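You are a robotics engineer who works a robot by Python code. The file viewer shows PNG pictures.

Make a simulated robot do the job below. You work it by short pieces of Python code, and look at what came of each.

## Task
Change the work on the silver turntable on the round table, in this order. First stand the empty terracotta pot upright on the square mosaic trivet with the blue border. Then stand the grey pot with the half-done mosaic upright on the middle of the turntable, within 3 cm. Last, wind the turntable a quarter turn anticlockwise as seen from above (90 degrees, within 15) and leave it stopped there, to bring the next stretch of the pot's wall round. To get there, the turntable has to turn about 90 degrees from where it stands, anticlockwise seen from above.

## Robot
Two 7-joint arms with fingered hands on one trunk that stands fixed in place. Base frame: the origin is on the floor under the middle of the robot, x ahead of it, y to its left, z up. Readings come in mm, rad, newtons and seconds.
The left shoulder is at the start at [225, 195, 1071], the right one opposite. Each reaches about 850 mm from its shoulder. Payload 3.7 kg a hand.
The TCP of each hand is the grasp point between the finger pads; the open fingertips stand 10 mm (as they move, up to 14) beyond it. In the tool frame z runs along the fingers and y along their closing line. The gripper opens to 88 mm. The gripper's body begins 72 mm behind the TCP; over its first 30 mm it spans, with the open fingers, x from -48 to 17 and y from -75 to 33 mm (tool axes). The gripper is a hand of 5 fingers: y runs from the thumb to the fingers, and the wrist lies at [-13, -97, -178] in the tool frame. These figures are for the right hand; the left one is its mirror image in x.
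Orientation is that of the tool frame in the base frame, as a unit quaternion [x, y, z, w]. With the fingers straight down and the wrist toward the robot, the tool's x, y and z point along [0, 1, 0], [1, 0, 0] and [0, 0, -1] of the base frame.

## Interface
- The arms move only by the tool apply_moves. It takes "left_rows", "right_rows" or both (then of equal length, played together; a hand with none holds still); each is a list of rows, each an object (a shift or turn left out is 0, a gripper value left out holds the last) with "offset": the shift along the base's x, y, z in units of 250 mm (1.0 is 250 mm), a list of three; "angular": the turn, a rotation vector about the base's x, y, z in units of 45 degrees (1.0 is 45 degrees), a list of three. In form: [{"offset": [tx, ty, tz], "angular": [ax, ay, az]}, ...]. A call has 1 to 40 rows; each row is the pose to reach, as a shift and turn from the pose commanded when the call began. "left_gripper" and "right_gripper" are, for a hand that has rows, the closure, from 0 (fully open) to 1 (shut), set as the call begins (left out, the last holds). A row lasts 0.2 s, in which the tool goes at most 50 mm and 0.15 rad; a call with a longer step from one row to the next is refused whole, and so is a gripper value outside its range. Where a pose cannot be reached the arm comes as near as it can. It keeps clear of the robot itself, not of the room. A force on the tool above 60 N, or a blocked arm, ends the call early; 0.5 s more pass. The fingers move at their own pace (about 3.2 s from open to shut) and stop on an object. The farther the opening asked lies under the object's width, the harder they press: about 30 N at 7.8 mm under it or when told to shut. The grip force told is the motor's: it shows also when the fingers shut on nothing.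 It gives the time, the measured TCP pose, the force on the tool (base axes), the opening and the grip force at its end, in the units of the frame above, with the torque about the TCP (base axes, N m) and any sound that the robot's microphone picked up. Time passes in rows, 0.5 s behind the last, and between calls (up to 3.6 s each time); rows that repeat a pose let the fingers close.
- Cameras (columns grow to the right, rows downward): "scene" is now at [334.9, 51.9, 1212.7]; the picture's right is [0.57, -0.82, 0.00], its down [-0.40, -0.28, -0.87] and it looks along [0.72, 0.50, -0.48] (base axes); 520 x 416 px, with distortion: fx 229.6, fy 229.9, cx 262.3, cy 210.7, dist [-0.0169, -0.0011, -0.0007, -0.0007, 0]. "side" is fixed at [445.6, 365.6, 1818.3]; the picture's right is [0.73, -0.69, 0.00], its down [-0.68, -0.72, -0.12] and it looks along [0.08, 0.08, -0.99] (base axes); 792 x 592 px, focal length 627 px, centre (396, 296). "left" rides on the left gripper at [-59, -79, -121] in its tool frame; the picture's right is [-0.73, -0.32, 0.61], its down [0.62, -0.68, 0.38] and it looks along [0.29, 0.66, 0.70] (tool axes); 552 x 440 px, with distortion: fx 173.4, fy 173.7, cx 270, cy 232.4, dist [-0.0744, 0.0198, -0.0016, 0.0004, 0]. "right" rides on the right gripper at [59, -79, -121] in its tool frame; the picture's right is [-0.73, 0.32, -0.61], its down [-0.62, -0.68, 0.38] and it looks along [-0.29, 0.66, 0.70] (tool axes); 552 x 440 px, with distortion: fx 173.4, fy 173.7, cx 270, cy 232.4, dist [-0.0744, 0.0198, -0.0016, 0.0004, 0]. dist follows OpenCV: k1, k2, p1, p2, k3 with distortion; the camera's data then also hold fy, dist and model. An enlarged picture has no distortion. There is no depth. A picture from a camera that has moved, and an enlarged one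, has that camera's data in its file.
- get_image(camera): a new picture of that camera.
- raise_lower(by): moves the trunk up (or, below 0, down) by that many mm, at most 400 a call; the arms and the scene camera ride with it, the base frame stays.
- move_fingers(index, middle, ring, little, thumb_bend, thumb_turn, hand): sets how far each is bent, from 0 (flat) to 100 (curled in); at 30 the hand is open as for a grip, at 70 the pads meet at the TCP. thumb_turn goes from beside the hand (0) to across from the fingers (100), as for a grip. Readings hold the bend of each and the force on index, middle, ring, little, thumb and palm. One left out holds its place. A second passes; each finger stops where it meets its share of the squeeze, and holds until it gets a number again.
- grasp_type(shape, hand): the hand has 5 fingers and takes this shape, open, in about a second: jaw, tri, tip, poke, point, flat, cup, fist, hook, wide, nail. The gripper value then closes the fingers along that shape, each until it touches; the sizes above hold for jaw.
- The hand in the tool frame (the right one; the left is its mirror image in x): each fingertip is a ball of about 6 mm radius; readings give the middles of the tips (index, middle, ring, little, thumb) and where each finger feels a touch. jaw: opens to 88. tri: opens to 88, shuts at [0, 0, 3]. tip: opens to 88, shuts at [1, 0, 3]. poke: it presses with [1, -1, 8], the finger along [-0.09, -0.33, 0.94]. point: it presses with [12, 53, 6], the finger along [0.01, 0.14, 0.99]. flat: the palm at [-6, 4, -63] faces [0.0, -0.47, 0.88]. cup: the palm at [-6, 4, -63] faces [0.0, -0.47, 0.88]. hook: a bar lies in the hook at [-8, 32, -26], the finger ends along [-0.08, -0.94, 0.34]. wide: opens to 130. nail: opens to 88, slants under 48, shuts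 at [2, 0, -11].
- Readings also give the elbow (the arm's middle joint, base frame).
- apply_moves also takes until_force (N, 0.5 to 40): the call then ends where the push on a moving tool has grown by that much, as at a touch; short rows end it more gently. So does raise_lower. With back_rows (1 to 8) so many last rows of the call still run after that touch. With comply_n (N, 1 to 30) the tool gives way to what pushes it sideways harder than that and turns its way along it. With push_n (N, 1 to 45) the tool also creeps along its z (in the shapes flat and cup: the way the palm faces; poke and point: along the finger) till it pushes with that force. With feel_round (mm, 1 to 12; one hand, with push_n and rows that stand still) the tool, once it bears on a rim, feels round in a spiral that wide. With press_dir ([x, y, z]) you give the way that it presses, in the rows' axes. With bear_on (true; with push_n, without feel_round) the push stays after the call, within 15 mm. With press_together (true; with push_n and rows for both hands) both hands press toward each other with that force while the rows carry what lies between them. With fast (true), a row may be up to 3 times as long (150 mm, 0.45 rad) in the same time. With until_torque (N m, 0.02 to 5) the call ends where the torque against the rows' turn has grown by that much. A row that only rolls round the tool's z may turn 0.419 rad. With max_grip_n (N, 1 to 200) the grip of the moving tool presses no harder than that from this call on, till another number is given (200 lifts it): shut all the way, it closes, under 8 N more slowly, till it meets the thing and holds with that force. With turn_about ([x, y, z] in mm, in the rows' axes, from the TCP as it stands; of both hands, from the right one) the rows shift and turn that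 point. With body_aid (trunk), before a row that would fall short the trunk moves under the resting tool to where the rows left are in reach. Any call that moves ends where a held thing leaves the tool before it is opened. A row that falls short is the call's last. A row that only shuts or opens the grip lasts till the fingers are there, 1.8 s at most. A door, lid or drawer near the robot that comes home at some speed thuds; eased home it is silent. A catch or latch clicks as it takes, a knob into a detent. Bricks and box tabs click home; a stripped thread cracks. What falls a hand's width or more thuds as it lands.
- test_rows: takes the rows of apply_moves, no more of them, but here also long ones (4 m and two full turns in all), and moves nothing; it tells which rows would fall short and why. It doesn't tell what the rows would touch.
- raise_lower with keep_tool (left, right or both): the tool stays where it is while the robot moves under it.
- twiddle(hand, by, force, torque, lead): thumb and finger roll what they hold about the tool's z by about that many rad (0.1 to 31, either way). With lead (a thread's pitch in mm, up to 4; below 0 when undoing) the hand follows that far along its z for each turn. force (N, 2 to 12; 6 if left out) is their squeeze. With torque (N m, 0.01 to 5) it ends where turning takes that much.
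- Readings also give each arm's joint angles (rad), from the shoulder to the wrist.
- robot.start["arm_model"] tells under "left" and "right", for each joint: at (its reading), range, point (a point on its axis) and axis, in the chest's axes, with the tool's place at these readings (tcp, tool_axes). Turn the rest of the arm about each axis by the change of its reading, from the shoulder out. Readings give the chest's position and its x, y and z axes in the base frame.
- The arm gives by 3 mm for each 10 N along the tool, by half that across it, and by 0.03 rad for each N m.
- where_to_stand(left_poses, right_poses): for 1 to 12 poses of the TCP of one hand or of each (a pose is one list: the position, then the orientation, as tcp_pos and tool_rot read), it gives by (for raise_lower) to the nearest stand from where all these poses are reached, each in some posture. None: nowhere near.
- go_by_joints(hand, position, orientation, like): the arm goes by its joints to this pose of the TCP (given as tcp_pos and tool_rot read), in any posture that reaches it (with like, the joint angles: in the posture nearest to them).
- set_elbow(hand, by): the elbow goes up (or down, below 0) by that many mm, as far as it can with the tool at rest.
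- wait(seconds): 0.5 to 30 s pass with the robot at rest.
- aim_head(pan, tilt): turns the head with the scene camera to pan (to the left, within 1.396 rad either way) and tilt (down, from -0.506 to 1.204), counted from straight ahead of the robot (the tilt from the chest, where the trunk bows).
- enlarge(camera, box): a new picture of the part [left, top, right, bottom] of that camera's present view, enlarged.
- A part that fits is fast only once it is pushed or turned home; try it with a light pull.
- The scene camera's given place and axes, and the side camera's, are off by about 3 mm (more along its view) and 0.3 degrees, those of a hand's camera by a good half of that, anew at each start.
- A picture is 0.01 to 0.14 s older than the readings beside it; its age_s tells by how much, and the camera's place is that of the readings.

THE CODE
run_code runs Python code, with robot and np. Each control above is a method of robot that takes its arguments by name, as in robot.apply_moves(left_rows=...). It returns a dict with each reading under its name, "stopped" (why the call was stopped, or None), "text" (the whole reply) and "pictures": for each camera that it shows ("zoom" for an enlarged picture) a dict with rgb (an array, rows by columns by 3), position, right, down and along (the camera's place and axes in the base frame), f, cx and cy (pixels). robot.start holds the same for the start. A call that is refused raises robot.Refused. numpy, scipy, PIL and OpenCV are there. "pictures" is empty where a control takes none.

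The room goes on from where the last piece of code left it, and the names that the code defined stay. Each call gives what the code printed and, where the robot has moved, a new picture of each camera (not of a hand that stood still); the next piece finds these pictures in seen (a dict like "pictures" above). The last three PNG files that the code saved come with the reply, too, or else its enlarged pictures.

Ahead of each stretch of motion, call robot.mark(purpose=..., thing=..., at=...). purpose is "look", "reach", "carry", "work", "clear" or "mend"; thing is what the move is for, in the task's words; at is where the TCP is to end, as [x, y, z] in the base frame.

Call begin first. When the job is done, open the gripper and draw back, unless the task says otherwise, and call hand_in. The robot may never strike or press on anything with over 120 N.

Request:
begin()

```text
The code runs in /workdir/runs/start0.
t: 0.0
left_tcp_pos: [331.0, 496.8, 1149.3]
left_tool_rot: [0.707, 0.707, 0.0, 0.0]
left_contact_force: [-0.9, -0.4, -0.3]
left_wrist_torque: [0.01, 0.01, 0.02]
left_grip_width: 87.7
left_finger_force: 0.0
left_shape: jaw
left_bend: [30.0, 30.0, 30.0, 30.0, 30.0, 97.0]
left_finger forces: [0.0, 0.1, 0.0, 0.0, 0.1, 0.0]
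left_fingertips: [[-4.9, 49.0, 2.2], [8.9, 49.7, 2.7], [22.8, 49.8, 0.2], [36.1, 47.8, -15.8], [0.4, -49.8, 1.3]]
left_joint angles: [-0.595, 1.122, 2.398, 1.96, 1.93, -2.011, 0.079]
left_elbow: [99.4, 504.5, 1051.2]
right_tcp_pos: [532.6, 85.7, 1063.9]
right_tool_rot: [0.707, 0.708, 0.001, 0.0]
right_contact_force: [1.0, -0.8, -1.1]
right_wrist_torque: [0.03, -0.02, -0.01]
right_grip_width: 87.7
right_finger_force: 0.1
right_shape: jaw
right_bend: [30.0, 30.0, 30.0, 30.0, 30.0, 97.0]
right_finger forces: [0.0, 0.0, 0.0, 0.0, 0.0, 0.1]
right_fingertips: [[5.5, 48.7, 1.8], [-9.0, 49.5, 2.9], [-22.6, 49.6, -0.2], [-36.1, 48.2, -16.1], [0.0, -49.8, 0.8]]
right_joint angles: [2.52, 0.14, -1.255, 2.068, -1.752, 1.957, -1.302]
right_elbow: [540.3, -213.4, 1181.0]
trunk travel left (down, up): [-99.0, 317.0]
chest position: [210.0, 0.4, 1082.1]
chest axes: [[0.8019, 0.0, -0.5974], [0.0, 1.0, 0.0], [0.5974, 0.0, 0.8019]]
head pan, tilt: [0.609, 0.506]
at 0 s; pictures: scene, right, left, side
```

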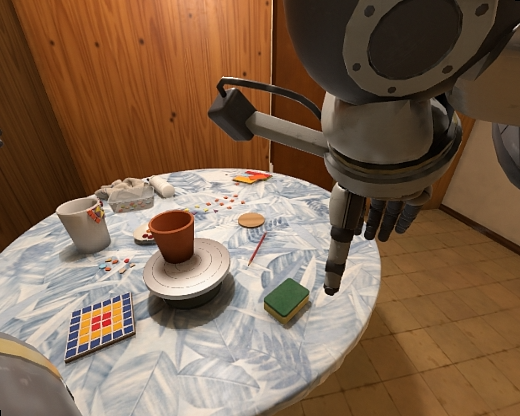

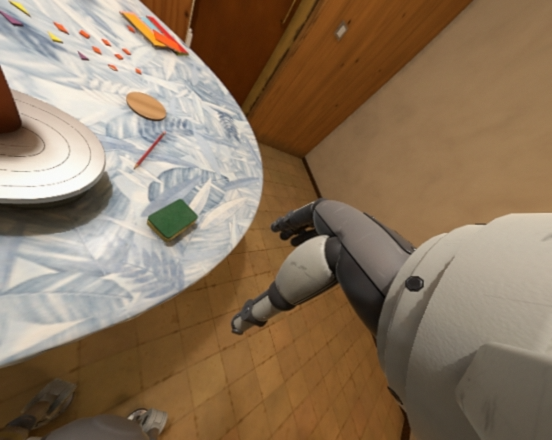

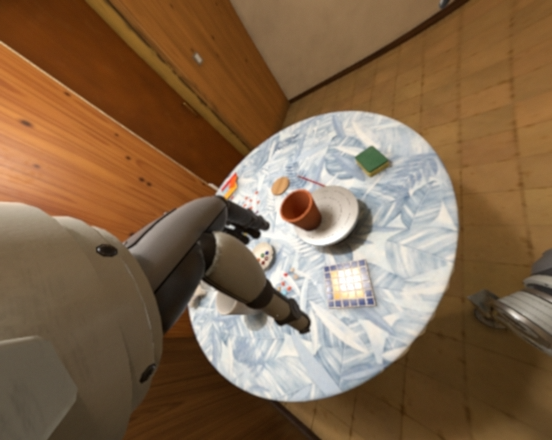

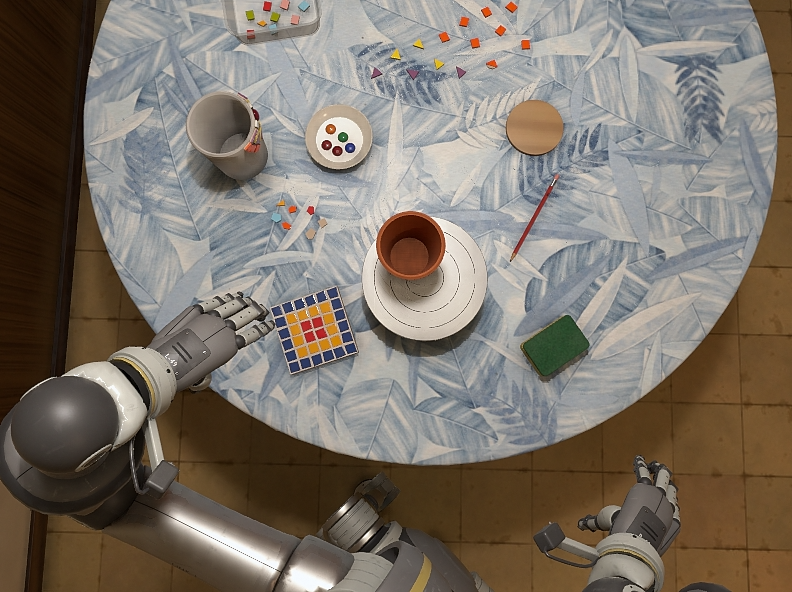

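```python
import json
from PIL import Image
st=robot.start
print(st.keys())
for c,p in st['pictures'].items():
    print(c,{k:(v if k!='rgb' else v.shape) for k,v in p.items()})
print(json.dumps(st['arm_model'],default=lambda o:np.array(o).tolist()))
Z={}
def zoom(name,cam,box):
    r=robot.enlarge(camera=cam,box=box)
    p=r['pictures']['zoom']; Z[name]=p
    Image.fromarray(p['rgb']).save(name+'.png')
    print(name,{k:(v if k!='rgb' else v.shape) for k,v in p.items()})
    return p
zoom('s_tt','side',[345,195,505,355])
zoom('s_grey','side',[170,75,290,195])
zoom('s_triv','side',[255,270,375,390])
```

```text
dict_keys(['stopped', 'text', 't', 'left_tcp_pos', 'left_tool_rot', 'left_contact_force', 'left_wrist_torque', 'left_grip_width', 'left_finger_force', 'left_shape', 'left_bend', 'left_finger forces', 'left_fingertips', 'left_joint angles', 'left_elbow', 'right_tcp_pos', 'right_tool_rot', 'right_contact_force', 'right_wrist_torque', 'right_grip_width', 'right_finger_force', 'right_shape', 'right_bend', 'right_finger forces', 'right_fingertips', 'right_joint angles', 'right_elbow', 'trunk travel left (down, up)', 'chest position', 'chest axes', 'head pan, tilt', 'pictures', 'arm_model'])
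scene {'position': array([ 334.9,   51.9, 1212.7]), 'right': array([ 0.5715, -0.8206,  0.    ]), 'down': array([-0.3978, -0.277 , -0.8747]), 'along': array([ 0.7177,  0.4999, -0.4847]), 'f': 229.6, 'cx': 262.3, 'cy': 210.7, 'fy': 229.9, 'dist': array([-0.0169, -0.0011, -0.0007, -0.0007,  0.    ]), 'model': 'radial', 'age_s': 0.031, 'rgb': (416, 520, 3)}
right {'position': array([ 454.4,  144.1, 1184.5]), 'right': array([ 0.323 , -0.7259,  0.6073]), 'down': array([-0.6805, -0.624 , -0.3841]), 'along': array([ 0.6578, -0.2892, -0.6955]), 'f': 173.4, 'cx': 270.0, 'cy': 232.4, 'fy': 173.7, 'dist': array([-0.0744,  0.0198, -0.0016,  0.0004,  0.    ]), 'model': 'radial', 'age_s': 0.04, 'rgb': (440, 552, 3)}
left {'position': array([ 251. ,  438.7, 1270.3]), 'right': array([-0.3227, -0.7255, -0.6079]), 'down': array([-0.6801,  0.6244, -0.3841]), 'along': array([ 0.6583,  0.2895, -0.6949]), 'f': 173.4, 'cx': 270.0, 'cy': 232.4, 'fy': 173.7, 'dist': array([-0.0744,  0.0198, -0.0016,  0.0004,  0.    ]), 'model': 'radial', 'age_s': 0.048, 'rgb': (440, 552, 3)}
side {'position': array([ 445.6,  365.6, 1818.3]), 'right': array([ 0.7256, -0.6881,  0.    ]), 'down': array([-0.6834, -0.7206, -0.1171]), 'along': array([ 0.0806,  0.0849, -0.9931]), 'f': 627.3, 'cx': 396.0, 'cy': 296.0, 'age_s': 0.08, 'rgb': (592, 792, 3)}
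{"left": {"at": [-0.59568, 1.12172, 2.39826, 1.9607, 1.93033, -2.0101, 0.07784], "range": [[-1.15192, 2.96706], [-0.40143, 2.56563], [-2.56563, 2.56563], [0.03491, 2.51327], [-2.86234, 2.86234], [-2.00713, 2.00713], [-3.00197, 3.00197]], "point": [[20.0, 125.0, 0.0], [20.0, 195.0, 0.0], [-4.3, 284.9, -35.9], [-69.1, 503.6, -92.1], [-94.1, 525.0, 5.3], [-126.4, 510.3, 211.1], [-73.6, 510.3, 195.7]], "axis": [[0.0, -1.0, 0.0], [0.8278, 0.0, -0.5611], [0.2436, -0.9008, 0.3594], [0.9323, 0.3196, 0.1692], [0.1546, 0.0706, -0.9854], [-0.022, -0.9969, -0.0749], [-0.9597, 0.0001, 0.281]], "slides": [false, false, false, false, false, false, false], "tcp": [57.5, 497.6, 126.4], "tool_axes": [[0.0002, 1.0, 0.0002], [0.802, -0.0002, 0.5974], [0.5974, 0.0, -0.802]]}, "right": {"at": [2.52095, 0.13875, -1.25419, 2.06752, -1.75301, 1.95617, -1.30219], "range": [[-1.15192, 2.96706], [-0.40143, 2.56563], [-2.56563, 2.56563], [0.03491, 2.51327], [-2.86234, 2.86234], [-2.00713, 2.00713], [-3.00197, 3.00197]], "point": [[20.0, -125.0, 0.0], [20.0, -195.0, 0.0], [77.5, -208.8, 80.4], [206.4, -212.8, 276.8], [176.8, -115.2, 289.3], [87.0, 71.4, 262.0], [139.7, 71.4, 246.5]], "axis": [[0.0, -1.0, 0.0], [0.8135, 0.0, -0.5816], [0.576, -0.1383, 0.8057], [-0.7981, -0.3084, 0.5176], [-0.43, 0.8933, -0.1308], [-0.2705, -0.2657, -0.9253], [0.9598, 0.0001, -0.2807]], "slides": [false, false, false, false, false, false, false], "tcp": [270.9, 84.1, 177.3], "tool_axes": [[-0.0002, 1.0, -0.0002], [0.8018, 0.0003, 0.5976], [0.5976, -0.0001, -0.8018]]}}
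s_tt {'position': array([ 445.6,  365.6, 1818.3]), 'right': array([ 0.7256, -0.6881,  0.    ]), 'down': array([-0.6834, -0.7206, -0.1171]), 'along': array([ 0.0806,  0.0849, -0.9931]), 'f': 2320.9, 'cx': 288.7, 'cy': 373.7, 'age_s': 0.08, 'rgb': (592, 792, 3)}
s_grey {'position': array([ 445.6,  365.6, 1818.3]), 'right': array([ 0.7256, -0.6881,  0.    ]), 'down': array([-0.6834, -0.7206, -0.1171]), 'along': array([ 0.0806,  0.0849, -0.9931]), 'f': 3094.5, 'cx': 1214.9, 'cy': 1090.3, 'age_s': 0.08, 'rgb': (592, 792, 3)}
s_triv {'position': array([ 445.6,  365.6, 1818.3]), 'right': array([ 0.7256, -0.6881,  0.    ]), 'down': array([-0.6834, -0.7206, -0.1171]), 'along': array([ 0.0806,  0.0849, -0.9931]), 'f': 3094.5, 'cx': 795.6, 'cy': 128.3, 'age_s': 0.08, 'rgb': (592, 792, 3)}
at 0 s; pictures: s_tt.png, s_grey.png, s_triv.png
```

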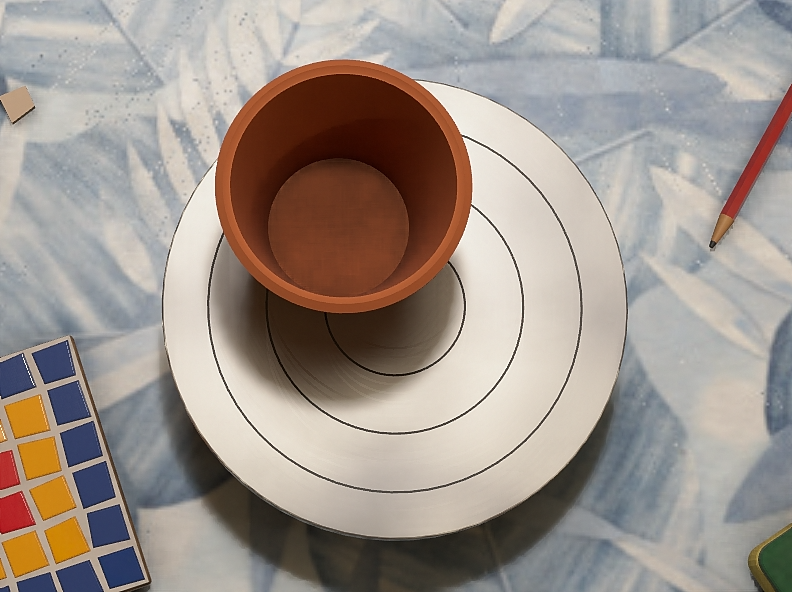

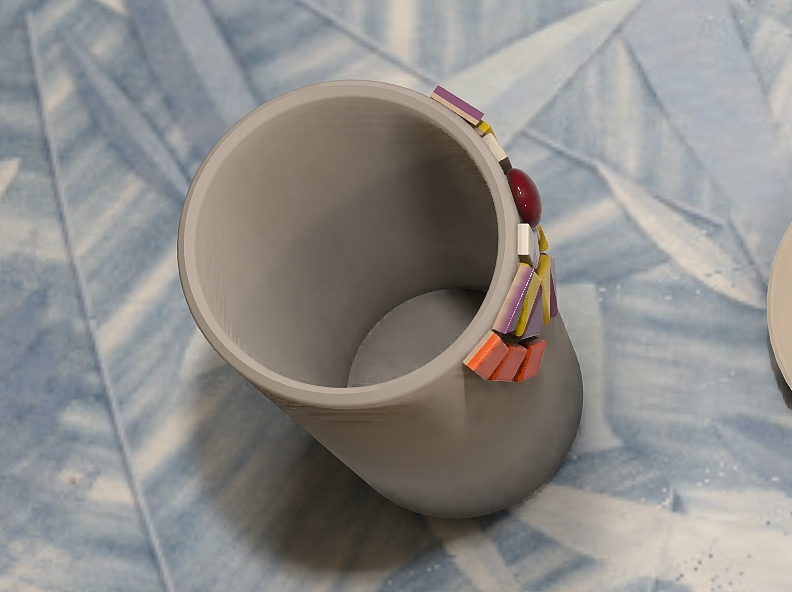

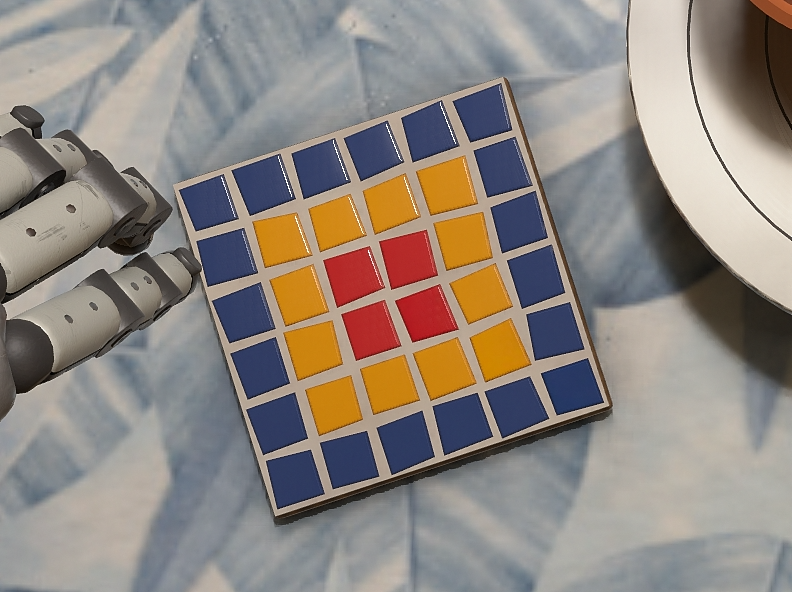

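```python
zoom('h_tt','scene',[125,200,250,320])
zoom('h_grey','scene',[40,185,130,265])
zoom('h_triv','scene',[50,280,150,370])
```

```text
h_tt {'position': array([ 334.9,   51.9, 1212.7]), 'right': array([ 0.5715, -0.8206,  0.    ]), 'down': array([-0.3978, -0.277 , -0.8747]), 'along': array([ 0.7177,  0.4999, -0.4847]), 'f': 791.3, 'cx': 520.1, 'cy': 36.6, 'age_s': 0.031, 'rgb': (417, 520, 3)}
h_grey {'position': array([ 334.9,   51.9, 1212.7]), 'right': array([ 0.5715, -0.8206,  0.    ]), 'down': array([-0.3978, -0.277 , -0.8747]), 'along': array([ 0.7177,  0.4999, -0.4847]), 'f': 1178.8, 'cx': 1181.5, 'cy': 133.0, 'age_s': 0.031, 'rgb': (417, 520, 3)}
h_triv {'position': array([ 334.9,   51.9, 1212.7]), 'right': array([ 0.5715, -0.8206,  0.    ]), 'down': array([-0.3978, -0.277 , -0.8747]), 'along': array([ 0.7177,  0.4999, -0.4847]), 'f': 1019.8, 'cx': 993.9, 'cy': -309.3, 'age_s': 0.031, 'rgb': (417, 520, 3)}
at 0 s; pictures: h_tt.png, h_grey.png, h_triv.png
```

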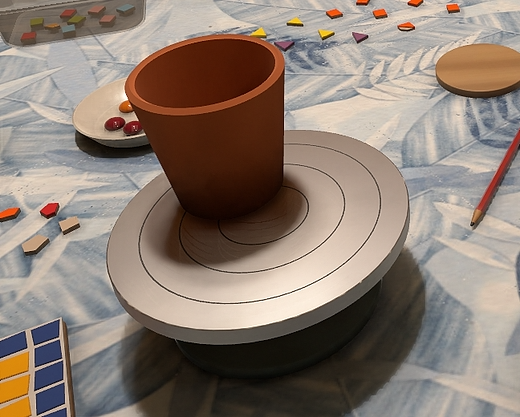

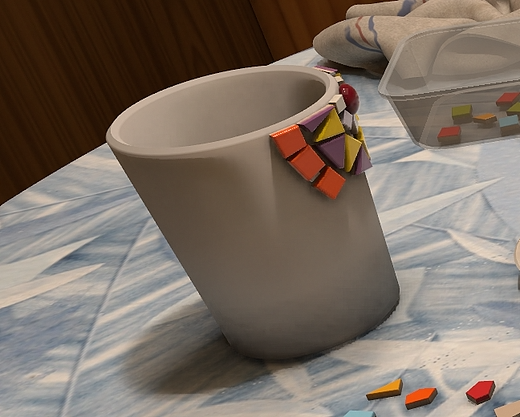

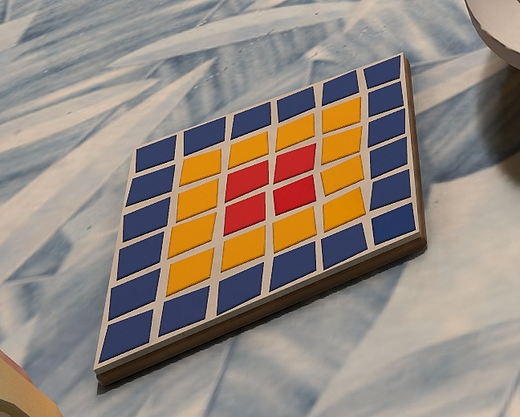

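```python
import cv2
from scipy.optimize import least_squares
from scipy.spatial.transform import Rotation as Rot
def ray(p,u,v):
    if 'dist' in p:
        K=np.array([[p['f'],0,p['cx']],[0,p.get('fy',p['f']),p['cy']],[0,0,1]])
        x,y=cv2.undistortPoints(np.array([[[u,v]]],float),K,np.array(p['dist']))[0,0]
    else:
        x=(u-p['cx'])/p['f']; y=(v-p['cy'])/p['f']
    d=x*np.array(p['right'])+y*np.array(p['down'])+np.array(p['along'])
    return np.array(p['position'],float),d/np.linalg.norm(d)
def proj(p,X):
    X=np.atleast_2d(X)-p['position']
    c=np.stack([X@p['right'],X@p['down'],X@p['along']],1)
    if 'dist' in p:
        K=np.array([[p['f'],0,p['cx']],[0,p.get('fy',p['f']),p['cy']],[0,0,1]])
        return cv2.projectPoints(c,np.zeros(3),np.zeros(3),K,np.array(p['dist']))[0][:,0]
    return np.stack([p['cx']+p['f']*c[:,0]/c[:,2],p['cy']+p['f']*c[:,1]/c[:,2]],1)
def tri(*obs):
    A=np.zeros((3,3));b=np.zeros(3);rs=[]
    for p,u,v in obs:
        o,d=ray(p,u,v);M=np.eye(3)-np.outer(d,d);A+=M;b+=M@o;rs.append((o,M))
    X=np.linalg.solve(A,b)
    return X,[round(float(np.linalg.norm(M@(X-o))),1) for o,M in rs]
def onz(p,u,v,z):
    o,d=ray(p,u,v);return o+d*(z-o[2])/d[2]
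np.set_printoptions(precision=1,suppress=True)
cs=[]
for a,b in [((174,185),(134,149)),((503,77),(402,53)),((607,405),(421,236)),((276,516),(95,370))]:
    X,e=tri((Z['s_triv'],*a),(Z['h_triv'],*b));print(X,e);cs.append(X)
print('trivet',np.mean(cs,0),[np.linalg.norm(cs[i]-cs[i-1]) for i in range(4)])
def fitcirc(obs,x0):
    def res(x):
        r=[]
        for p,pts in obs:
            for u,v in pts:
                P=onz(p,u,v,x[2]);r.append(np.hypot(P[0]-x[0],P[1]-x[1])-x[3])
        return r
    s=least_squares(res,x0);return s.x,np.array(s.fun)
print('terra rim',fitcirc([(Z['s_tt'],[(215,186),(472,186),(343,59),(343,313)]),(Z['h_tt'],[(125,88),(285,60),(225,34),(180,115)])],[560,450,900,50]))
print('tt',fitcirc([(Z['s_tt'],[(163,305),(627,305),(395,537),(425,80)]),(Z['h_tt'],[(107,255),(409,200),(310,130),(215,331)])],[560,450,800,100]))
print('tt ring',fitcirc([(Z['s_tt'],[(208,305),(582,305),(395,492)]),(Z['h_tt'],[(138,243),(381,203),(225,303),(300,144)])],[560,450,800,100]))
print('grey rim',fitcirc([(Z['s_grey'],[(178,250),(350,80),(345,408),(517,225)]),(Z['h_grey'],[(107,138),(270,65),(170,159),(340,88)])],[560,750,900,50]))
print('pencil tip',tri((Z['s_tt'],712,248),(Z['h_tt'],473,225)))
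print('tile',tri((Z['s_tt'],16,104),(Z['h_tt'],69,223)))
```

```text
[363.7 586.1 773.3] [0.3, 0.3]
[470.1 536.3 773.7] [0.1, 0.1]
[420.2 430.7 768.9] [0.4, 0.4]
[313.9 479.9 772.9] [0.1, 0.1]
trivet [392.  508.2 772.2] [np.float64(117.27519503315233), np.float64(117.38398047269403), np.float64(116.83393760193502), np.float64(117.11697481731404)]
terra rim (array([583.4, 478.9, 938.4,  50.1]), array([ 0.2, -1.4, -0.5, -0.2, -0.9,  0.7,  1. ,  1. ]))
tt (array([578.9, 439.3, 837.6,  99.5]), array([ 0.1, -1. , -0.5, -0.5, -0.3,  0.9,  0.7,  0.7]))
tt ring (array([578.9, 439.7, 838.3,  80.2]), array([-0. , -0.8,  0.1,  0.1,  0.8, -0.2,  0. ]))
grey rim (array([506.8, 814.9, 908.7,  53.3]), array([-1.1, -1. , -1.2, -1.7, -1.3,  3.1,  3.6, -0.3]))
pencil tip (array([712.9, 363.2, 766.7]), [1.2, 1.2])
tile (array([526.3, 632.9, 768.1]), [0.6, 0.6])
at 0 s; pictures: none, as the robot has not moved
```

```python
from scipy.ndimage import map_coordinates, gaussian_filter
def circ(c,n=120,a0=0,a1=2*np.pi):
    a=np.linspace(a0,a1,n);return np.stack([c[0]+c[3]*np.cos(a),c[1]+c[3]*np.sin(a),np.full(n,c[2])],1)
def overlay(p,cs,name,s=2,pts=None):
    im=cv2.resize(np.ascontiguousarray(p['rgb']),None,fx=s,fy=s,interpolation=cv2.INTER_CUBIC)
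    for c in cs:
        for u,v in proj(p,circ(c,90)):
            cv2.circle(im,(int(round(u*s)),int(round(v*s))),1,(0,255,0),-1)
    if pts is not None:
        for u,v in proj(p,pts): cv2.circle(im,(int(round(u*s)),int(round(v*s))),3,(255,0,255),-1)
    Image.fromarray(im).save(name+'.png')
zoom('h_terra','scene',[140,203,205,268])
overlay(Z['h_terra'],[[583.4,478.9,938.4,50.1],[583.4,478.9,838,36]],'o1')
overlay(Z['h_grey'],[[506.8,814.9,908.7,52],[506.8,814.9,763,42]],'o2')
overlay(Z['s_grey'],[[506.8,814.9,908.7,52],[506.8,814.9,763,42]],'o3',1.5)
```

```text
h_terra {'position': array([ 334.9,   51.9, 1212.7]), 'right': array([ 0.6, -0.8,  0. ]), 'down': array([-0.4, -0.3, -0.9]), 'along': array([ 0.7,  0.5, -0.5]), 'f': 1467.0, 'cx': 835.9, 'cy': 49.0, 'age_s': 0.031, 'rgb': (417, 520, 3)}
at 0 s; pictures: o1.png, o2.png, o3.png
```

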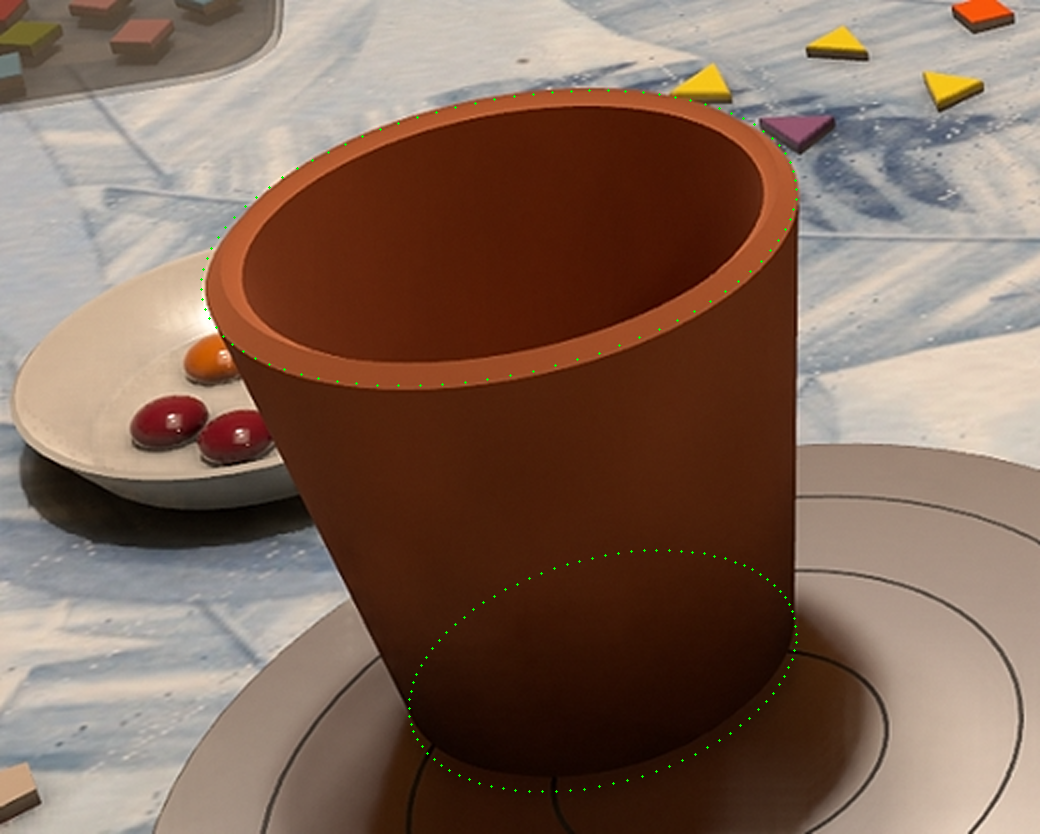

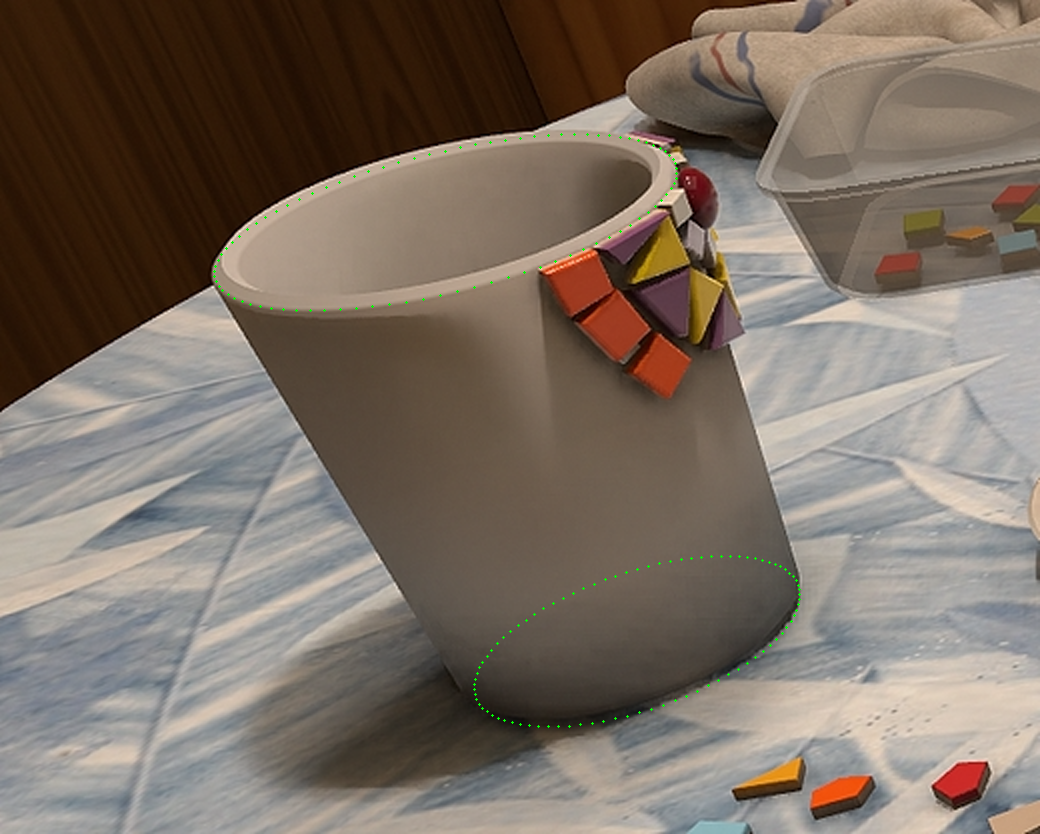

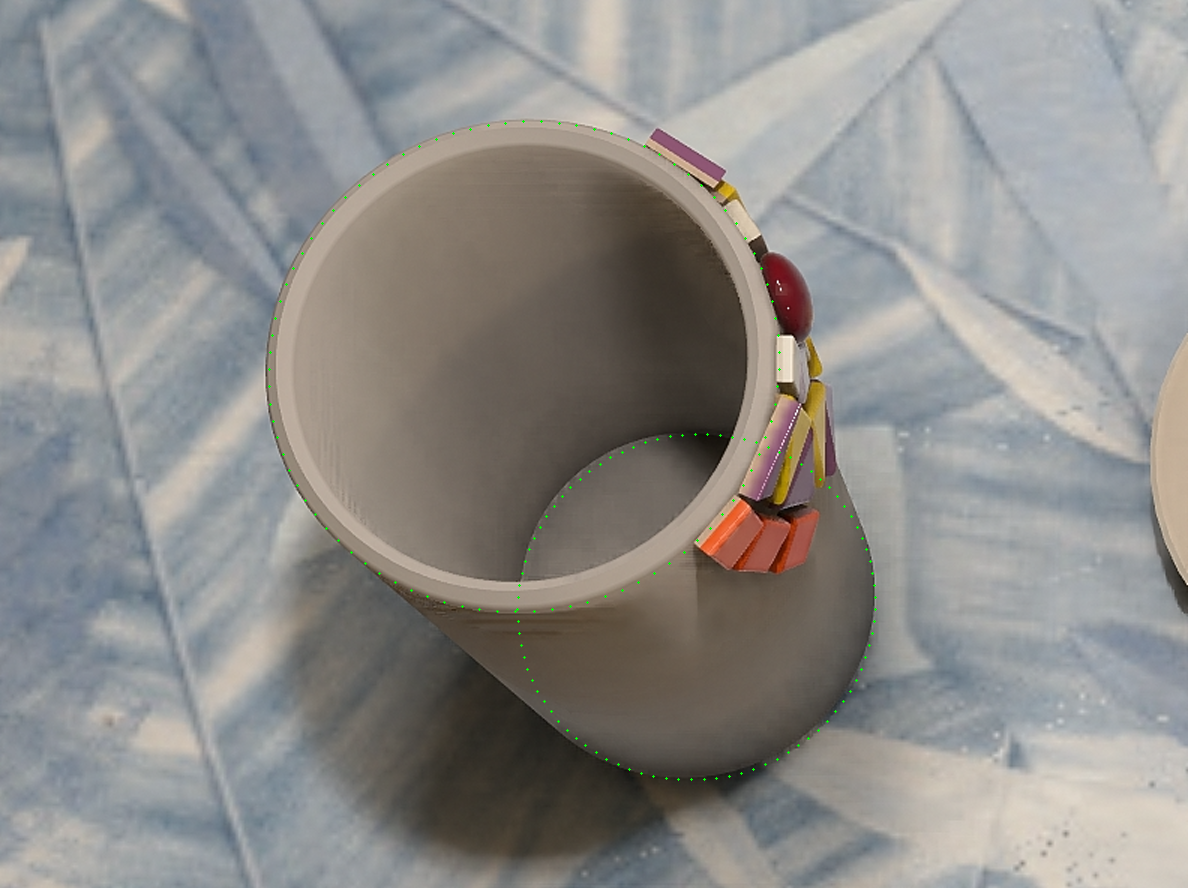

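```python
zoom('r_hand','right',[215,170,415,350])
zoom('r_tt','right',[0,60,160,240])
zoom('s_rhand','side',[565,440,705,560])
def Ryaw(yaw,pitch=0):
    # tool y toward azimuth yaw, z down; pitch>0 leans the fingers forward
    a=np.radians(yaw);y=np.array([np.cos(a),np.sin(a),0]);z=np.array([0,0,-1.]);x=np.cross(y,z)
    R=np.stack([x,y,z],1)
    return Rot.from_rotvec(-x*np.radians(pitch))*Rot.from_matrix(R)
print(Ryaw(0).as_quat(),Ryaw(0,20).as_matrix()[:,2])
p0=np.array(st['left_tcp_pos']);R0=Rot.from_quat(st['left_tool_rot'])
def row(p,R,p0,R0):
    return {'offset':((np.array(p)-p0)/250).tolist(),'angular':((R*R0.inv()).as_rotvec()/(np.pi/4)).tolist()}
way=[([583,479,1000],Ryaw(35)),([583,479,915],Ryaw(35)),([583,479,950],Ryaw(35)),([392,508,950],Ryaw(45)),([392,508,850],Ryaw(45)),([392,508,950],Ryaw(45)),([506,815,960],Ryaw(60)),([506,815,885],Ryaw(60)),([506,815,1000],Ryaw(60)),([579,439,1000],Ryaw(40)),([579,439,960],Ryaw(40)),([579,439,1040],Ryaw(40))]
r=robot.test_rows(left_rows=[row(p,R,p0,R0) for p,R in way]);print(r['text']);print(r.keys())
```

```text
r_hand {'position': array([ 454.4,  144.1, 1184.5]), 'right': array([ 0.3, -0.7,  0.6]), 'down': array([-0.7, -0.6, -0.4]), 'along': array([ 0.7, -0.3, -0.7]), 'f': 401.5, 'cx': 162.8, 'cy': 151.0, 'age_s': 0.04, 'rgb': (443, 552, 3)}
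r_tt {'position': array([ 454.4,  144.1, 1184.5]), 'right': array([ 0.3, -0.7,  0.6]), 'down': array([-0.7, -0.6, -0.4]), 'along': array([ 0.7, -0.3, -0.7]), 'f': 399.0, 'cx': 735.8, 'cy': 422.5, 'age_s': 0.04, 'rgb': (443, 552, 3)}
s_rhand {'position': array([ 445.6,  365.6, 1818.3]), 'right': array([ 0.7, -0.7,  0. ]), 'down': array([-0.7, -0.7, -0.1]), 'along': array([ 0.1,  0.1, -1. ]), 'f': 3094.5, 'cx': -783.1, 'cy': -710.4, 'age_s': 0.08, 'rgb': (592, 792, 3)}
[0.7 0.7 0.  0. ] [ 0.3  0.  -0.9]
every row is in reach
left fingertips at the last pose, as now bent (base frame): [[620.0, 468.0, 1038.0], [611.0, 479.0, 1037.0], [602.0, 490.0, 1040.0], [593.0, 498.0, 1056.0], [541.0, 408.0, 1039.0]]
dict_keys(['stopped', 'text', 'every row is in reach', 'left fingertips at the last pose, as now bent (base frame)', 'pictures'])
at 0 s; pictures: scene, side, r_hand.png, r_tt.png, s_rhand.png
```

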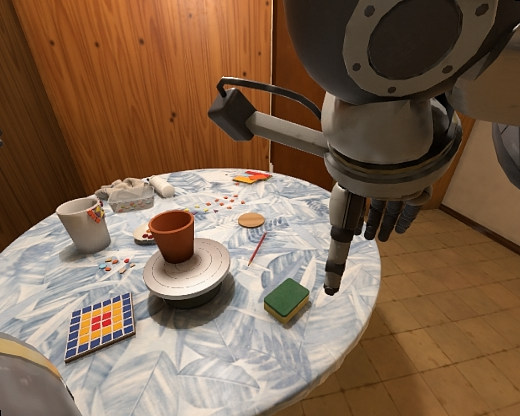

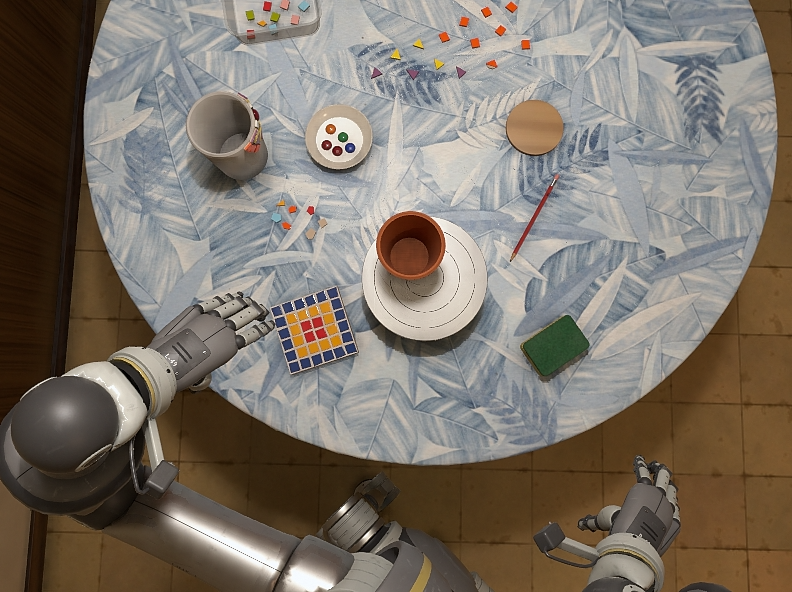

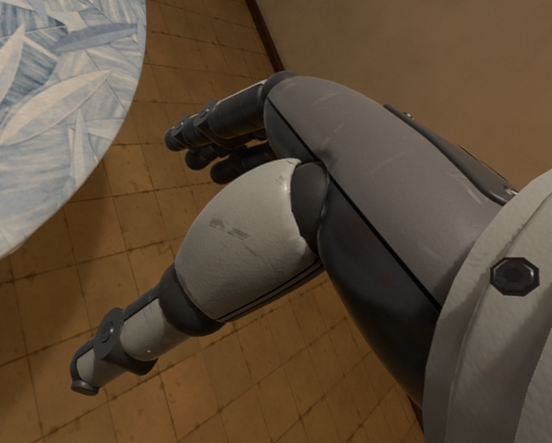

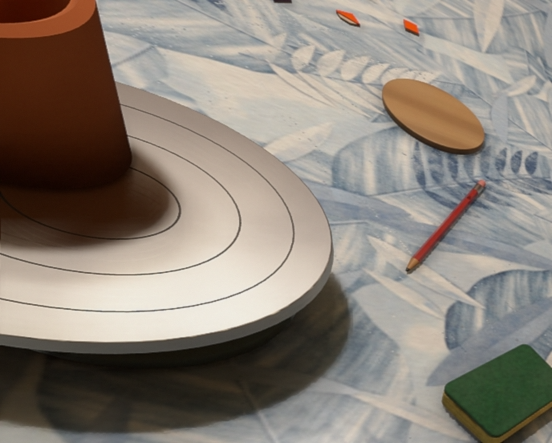

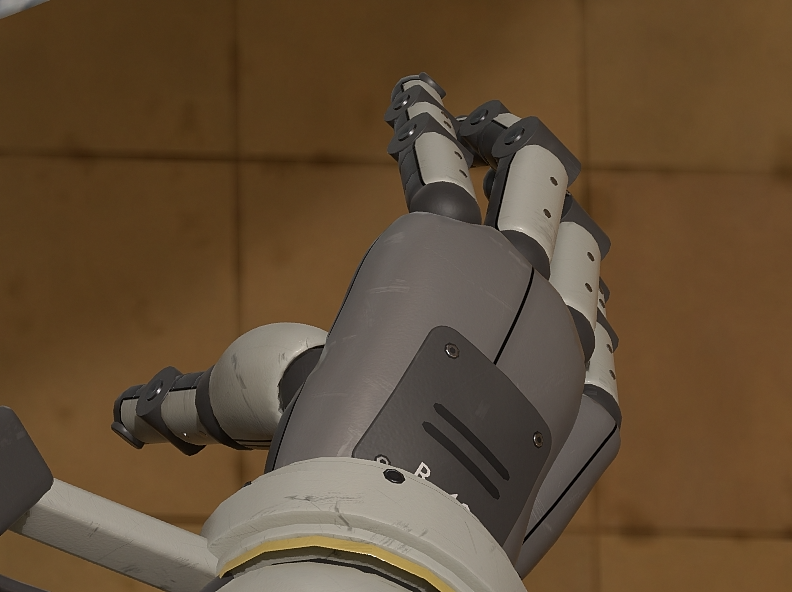

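```python
from scipy.interpolate import PchipInterpolator
from scipy.spatial.transform import Slerp
np.set_printoptions(precision=2,suppress=True)
last=dict(st)
def cur(h): return np.array(last[h+'_tcp_pos'],float),Rot.from_quat(last[h+'_tool_rot'])
def upd(r,h='left',show=True):
    last.update({k:v for k,v in r.items() if k!='pictures'})
    if show: print(r['text'])
    return r
def bez(P,n=400):
    P=np.array(P,float);t=np.linspace(0,1,n)[:,None,None];Q=np.repeat(P[None],n,0)
    while Q.shape[1]>1: Q=(1-t)*Q[:,:-1]+t*Q[:,1:]
    return Q[:,0]
def plan(h,ctrl,R1,step=36,astep=0.11,rspan=(0,1),dense=None):
    p0,R0=cur(h);C=bez([p0]+list(ctrl)) if dense is None else dense
    s=np.r_[0,np.cumsum(np.linalg.norm(np.diff(C,axis=0),axis=1))];L=s[-1]
    rv=(R1*R0.inv()).as_rotvec()
    for n in range(2,41):
        t=np.arange(1,n+1)/n;u=0.5-0.5*np.cos(np.pi*t)
        P=np.stack([np.interp(u*L,s,C[:,i]) for i in range(3)],1)
        w=np.clip((u-rspan[0])/(rspan[1]-rspan[0]),0,1)
        if np.linalg.norm(np.diff(np.vstack([p0,P]),axis=0),axis=1).max()<=step and np.diff(np.r_[0,w]).max()*np.linalg.norm(rv)<=astep: break
    return [{'offset':((p-p0)/250).tolist(),'angular':(rv*k/(np.pi/4)).tolist()} for p,k in zip(P,w)],P
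TERRA=np.array([583.4,479.0]);TT=np.array([578.9,439.5]);GREY=np.array([506.3,815.]);TRIV=np.array([392.,508.2])
Rg=Ryaw(35);xg=Rg.as_matrix()[:,0]
g=TERRA-4.5*xg[:2]
robot.mark(purpose='reach',thing='empty terracotta pot',at=[float(g[0]),float(g[1]),922.])
upd(robot.grasp_type(shape='wide',hand='left'))
rows,P=plan('left',[[480,490,1120],[g[0],g[1],1060],[g[0],g[1],955]],Rg,rspan=(0,0.85))
print(len(rows))
r=upd(robot.apply_moves(left_rows=rows,left_gripper=0))
zoom('a1','scene',[120,130,240,270]);zoom('a2','left',[180,160,380,360]);zoom('a3','side',[330,170,500,340])
```

```text
t: 0.9
left_tcp_pos: [330.9, 496.9, 1149.3]
left_tool_rot: [0.707, 0.707, 0.0, 0.0]
left_contact_force: [-0.4, 0.2, 0.2]
left_wrist_torque: [-0.03, 0.0, -0.01]
left_grip_width: 127.3
left_finger_force: 0.2
left_shape: wide
left_bend: [14.0, 17.0, 15.0, 7.0, 0.0, 100.0]
left_finger forces: [0.0, 0.0, 0.0, 0.0, 0.1, 0.1]
left_fingertips: [[-4.7, 68.9, -11.3], [9.4, 68.1, -9.0], [23.3, 68.3, -11.1], [36.9, 60.6, -26.9], [-0.3, -69.5, -12.4]]
left_joint angles: [-0.595, 1.122, 2.398, 1.96, 1.93, -2.011, 0.079]
left_elbow: [99.4, 504.5, 1051.2]
right_tcp_pos: [532.6, 85.7, 1063.9]
right_tool_rot: [0.707, 0.708, 0.001, 0.0]
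right_contact_force: [0.5, 0.2, -0.2]
right_wrist_torque: [0.03, -0.02, -0.02]
right_grip_width: 87.7
right_finger_force: 0.1
right_shape: jaw
right_bend: [30.0, 30.0, 30.0, 30.0, 30.0, 97.0]
right_finger forces: [0.0, 0.0, 0.0, 0.1, 0.1, 0.0]
right_fingertips: [[5.5, 48.7, 1.8], [-9.0, 49.5, 2.9], [-22.6, 49.6, -0.2], [-36.1, 48.2, -16.1], [0.0, -49.8, 0.8]]
right_joint angles: [2.52, 0.138, -1.255, 2.068, -1.752, 1.957, -1.302]
right_elbow: [540.3, -213.4, 1181.0]
trunk travel left (down, up): [-99.0, 317.0]
chest position: [210.0, 0.4, 1082.1]
chest axes: [[0.8019, 0.0, -0.5974], [0.0, 1.0, 0.0], [0.5974, 0.0, 0.8019]]
head pan, tilt: [0.609, 0.506]
16
t: 4.5
left_tcp_pos: [586.0, 478.0, 955.7]
left_tool_rot: [0.463, 0.886, 0.002, -0.002]
left_contact_force: [0.0, -0.1, 0.7]
left_wrist_torque: [-0.02, -0.01, -0.03]
left_grip_width: 129.7
left_finger_force: 0.0
left_shape: wide
left_bend: [13.0, 15.0, 12.0, 0.0, 0.0, 100.0]
left_finger forces: [0.0, 0.0, 0.1, 0.0, 0.0, 0.1]
left_fingertips: [[-5.0, 69.4, -13.1], [9.4, 71.2, -11.0], [23.5, 70.6, -14.4], [38.7, 64.9, -30.7], [0.1, -71.5, -13.0]]
left_joint angles: [-0.81, 1.445, 1.67, 2.117, 1.121, -1.426, 1.021]
left_elbow: [214.9, 528.6, 1069.0]
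right_tcp_pos: [532.6, 85.7, 1063.9]
right_tool_rot: [0.707, 0.708, 0.001, 0.0]
right_contact_force: [-0.7, -0.1, 0.5]
right_wrist_torque: [-0.03, -0.04, -0.01]
right_grip_width: 87.7
right_finger_force: 0.1
right_shape: jaw
right_bend: [30.0, 30.0, 30.0, 30.0, 30.0, 97.0]
right_finger forces: [0.1, 0.0, 0.0, 0.0, 0.0, 0.0]
right_fingertips: [[5.5, 48.7, 1.8], [-9.0, 49.5, 2.9], [-22.6, 49.6, -0.2], [-36.1, 48.2, -16.1], [0.0, -49.8, 0.8]]
right_joint angles: [2.522, 0.138, -1.253, 2.068, -1.752, 1.957, -1.302]
right_elbow: [540.3, -213.4, 1181.0]
left joints allow a turn about the tool's z of: [3.665, -0.873]
trunk travel left (down, up): [-99.0, 317.0]
chest position: [210.2, 0.4, 1081.9]
chest axes: [[0.8015, 0.0, -0.598], [0.0, 1.0, 0.0], [0.598, 0.0, 0.8015]]
head pan, tilt: [0.609, 0.506]
a1 {'position': array([ 335.1,   51.9, 1212.4]), 'right': array([ 0.57, -0.82,  0.  ]), 'down': array([-0.4 , -0.28, -0.87]), 'along': array([ 0.72,  0.5 , -0.48]), 'f': 680.3, 'cx': 505.2, 'cy': 240.2, 'age_s': 0.031, 'rgb': (417, 520, 3)}
a2 {'position': array([ 554.2,  382.4, 1076.2]), 'right': array([ 0.15, -0.78, -0.61]), 'down': array([-0.92,  0.13, -0.38]), 'along': array([ 0.37,  0.61, -0.7 ]), 'f': 364.8, 'cx': 253.2, 'cy': 157.4, 'age_s': 0.049, 'rgb': (443, 552, 3)}
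a3 {'position': array([ 445.6,  365.6, 1818.3]), 'right': array([ 0.73, -0.69,  0.  ]), 'down': array([-0.68, -0.72, -0.12]), 'along': array([ 0.08,  0.08, -0.99]), 'f': 2184.4, 'cx': 329.8, 'cy': 438.8, 'age_s': 0.047, 'rgb': (592, 792, 3)}
at 5 s; pictures: scene, left, side, a1.png, a2.png, a3.png
```

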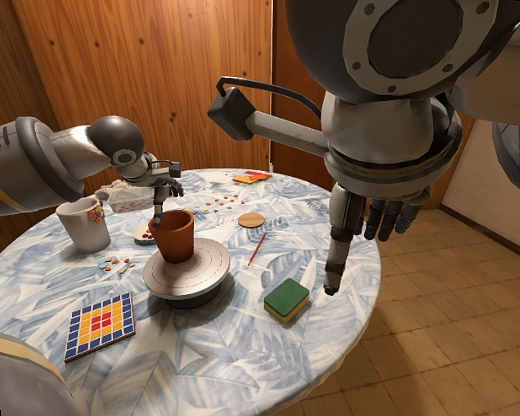

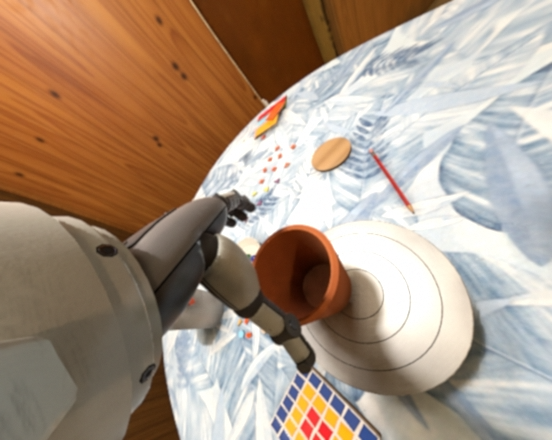

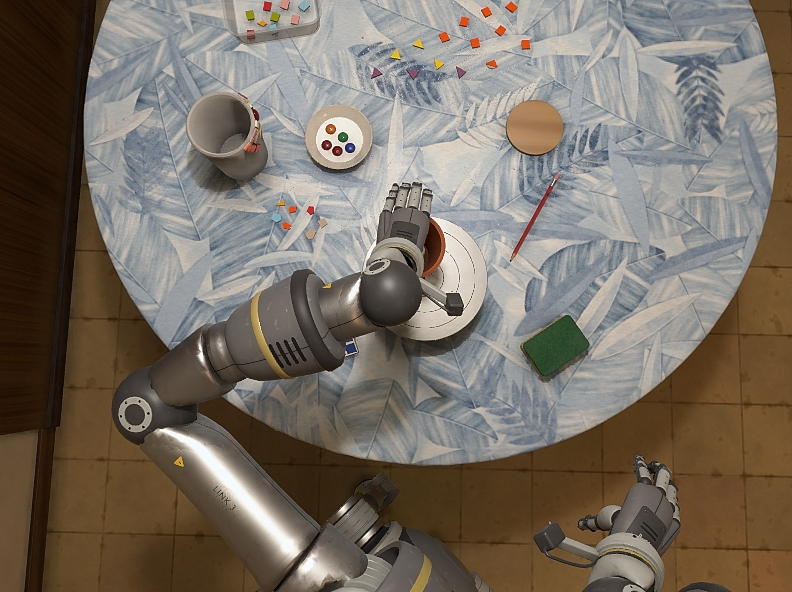

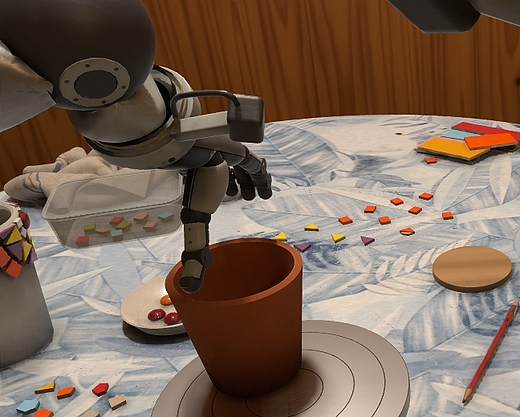

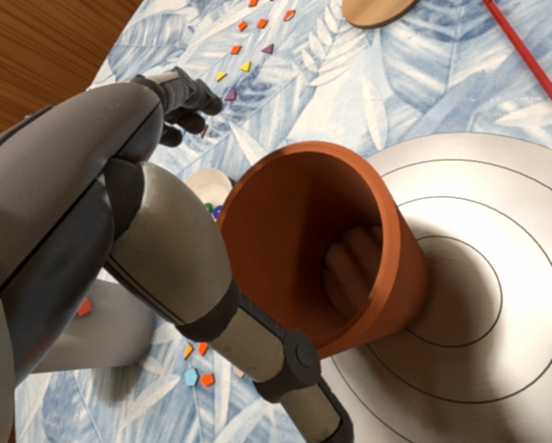

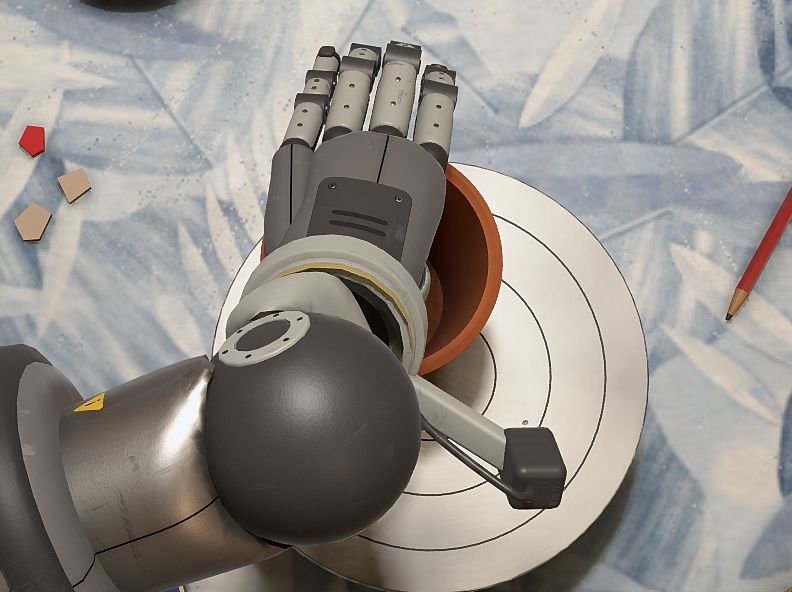

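```python
p,R=cur('left')
def totool(X): 
    p,R=cur('left');return R.inv().apply(np.array(X)-p)
tips=R.apply(np.array(last['left_fingertips']))+p
zoom('a4','scene',[140,165,205,235])
overlay(Z['a2'],[[583.4,479,937,50],[578.9,439.5,838,80.2],[578.9,439.5,838,99.5]],'o1',2,tips)
overlay(Z['a4'],[[583.4,479,937,50]],'o2',2,tips)
overlay(Z['a3'],[[583.4,479,937,50]],'o3',1.3,tips)
X,e=tri((Z['a1'],198,256),(Z['a2'],289,368));print('thumb IP',totool(X),e)
X,e=tri((Z['a1'],197,215),(Z['a2'],208,310));print('thumb MP',totool(X),e)
print(seen['left']['position'],Z['a2']['position'],p+R.apply([-59,-79,-121]))
```

```text
a4 {'position': array([ 335.1,   51.9, 1212.4]), 'right': array([ 0.57, -0.82,  0.  ]), 'down': array([-0.4 , -0.28, -0.87]), 'along': array([ 0.72,  0.5 , -0.48]), 'f': 1364.6, 'cx': 795.5, 'cy': 272.1, 'age_s': 0.031, 'rgb': (417, 520, 3)}
thumb IP [ -3.09 -58.64 -27.77] [1.4, 1.4]
thumb MP [ -0.77 -43.27 -50.46] [1.0, 1.0]
[ 554.2  382.4 1076.2] [ 554.2  382.4 1076.2] [ 555.04  383.8  1076.25]
at 5 s; pictures: o1.png, o2.png, o3.png
```

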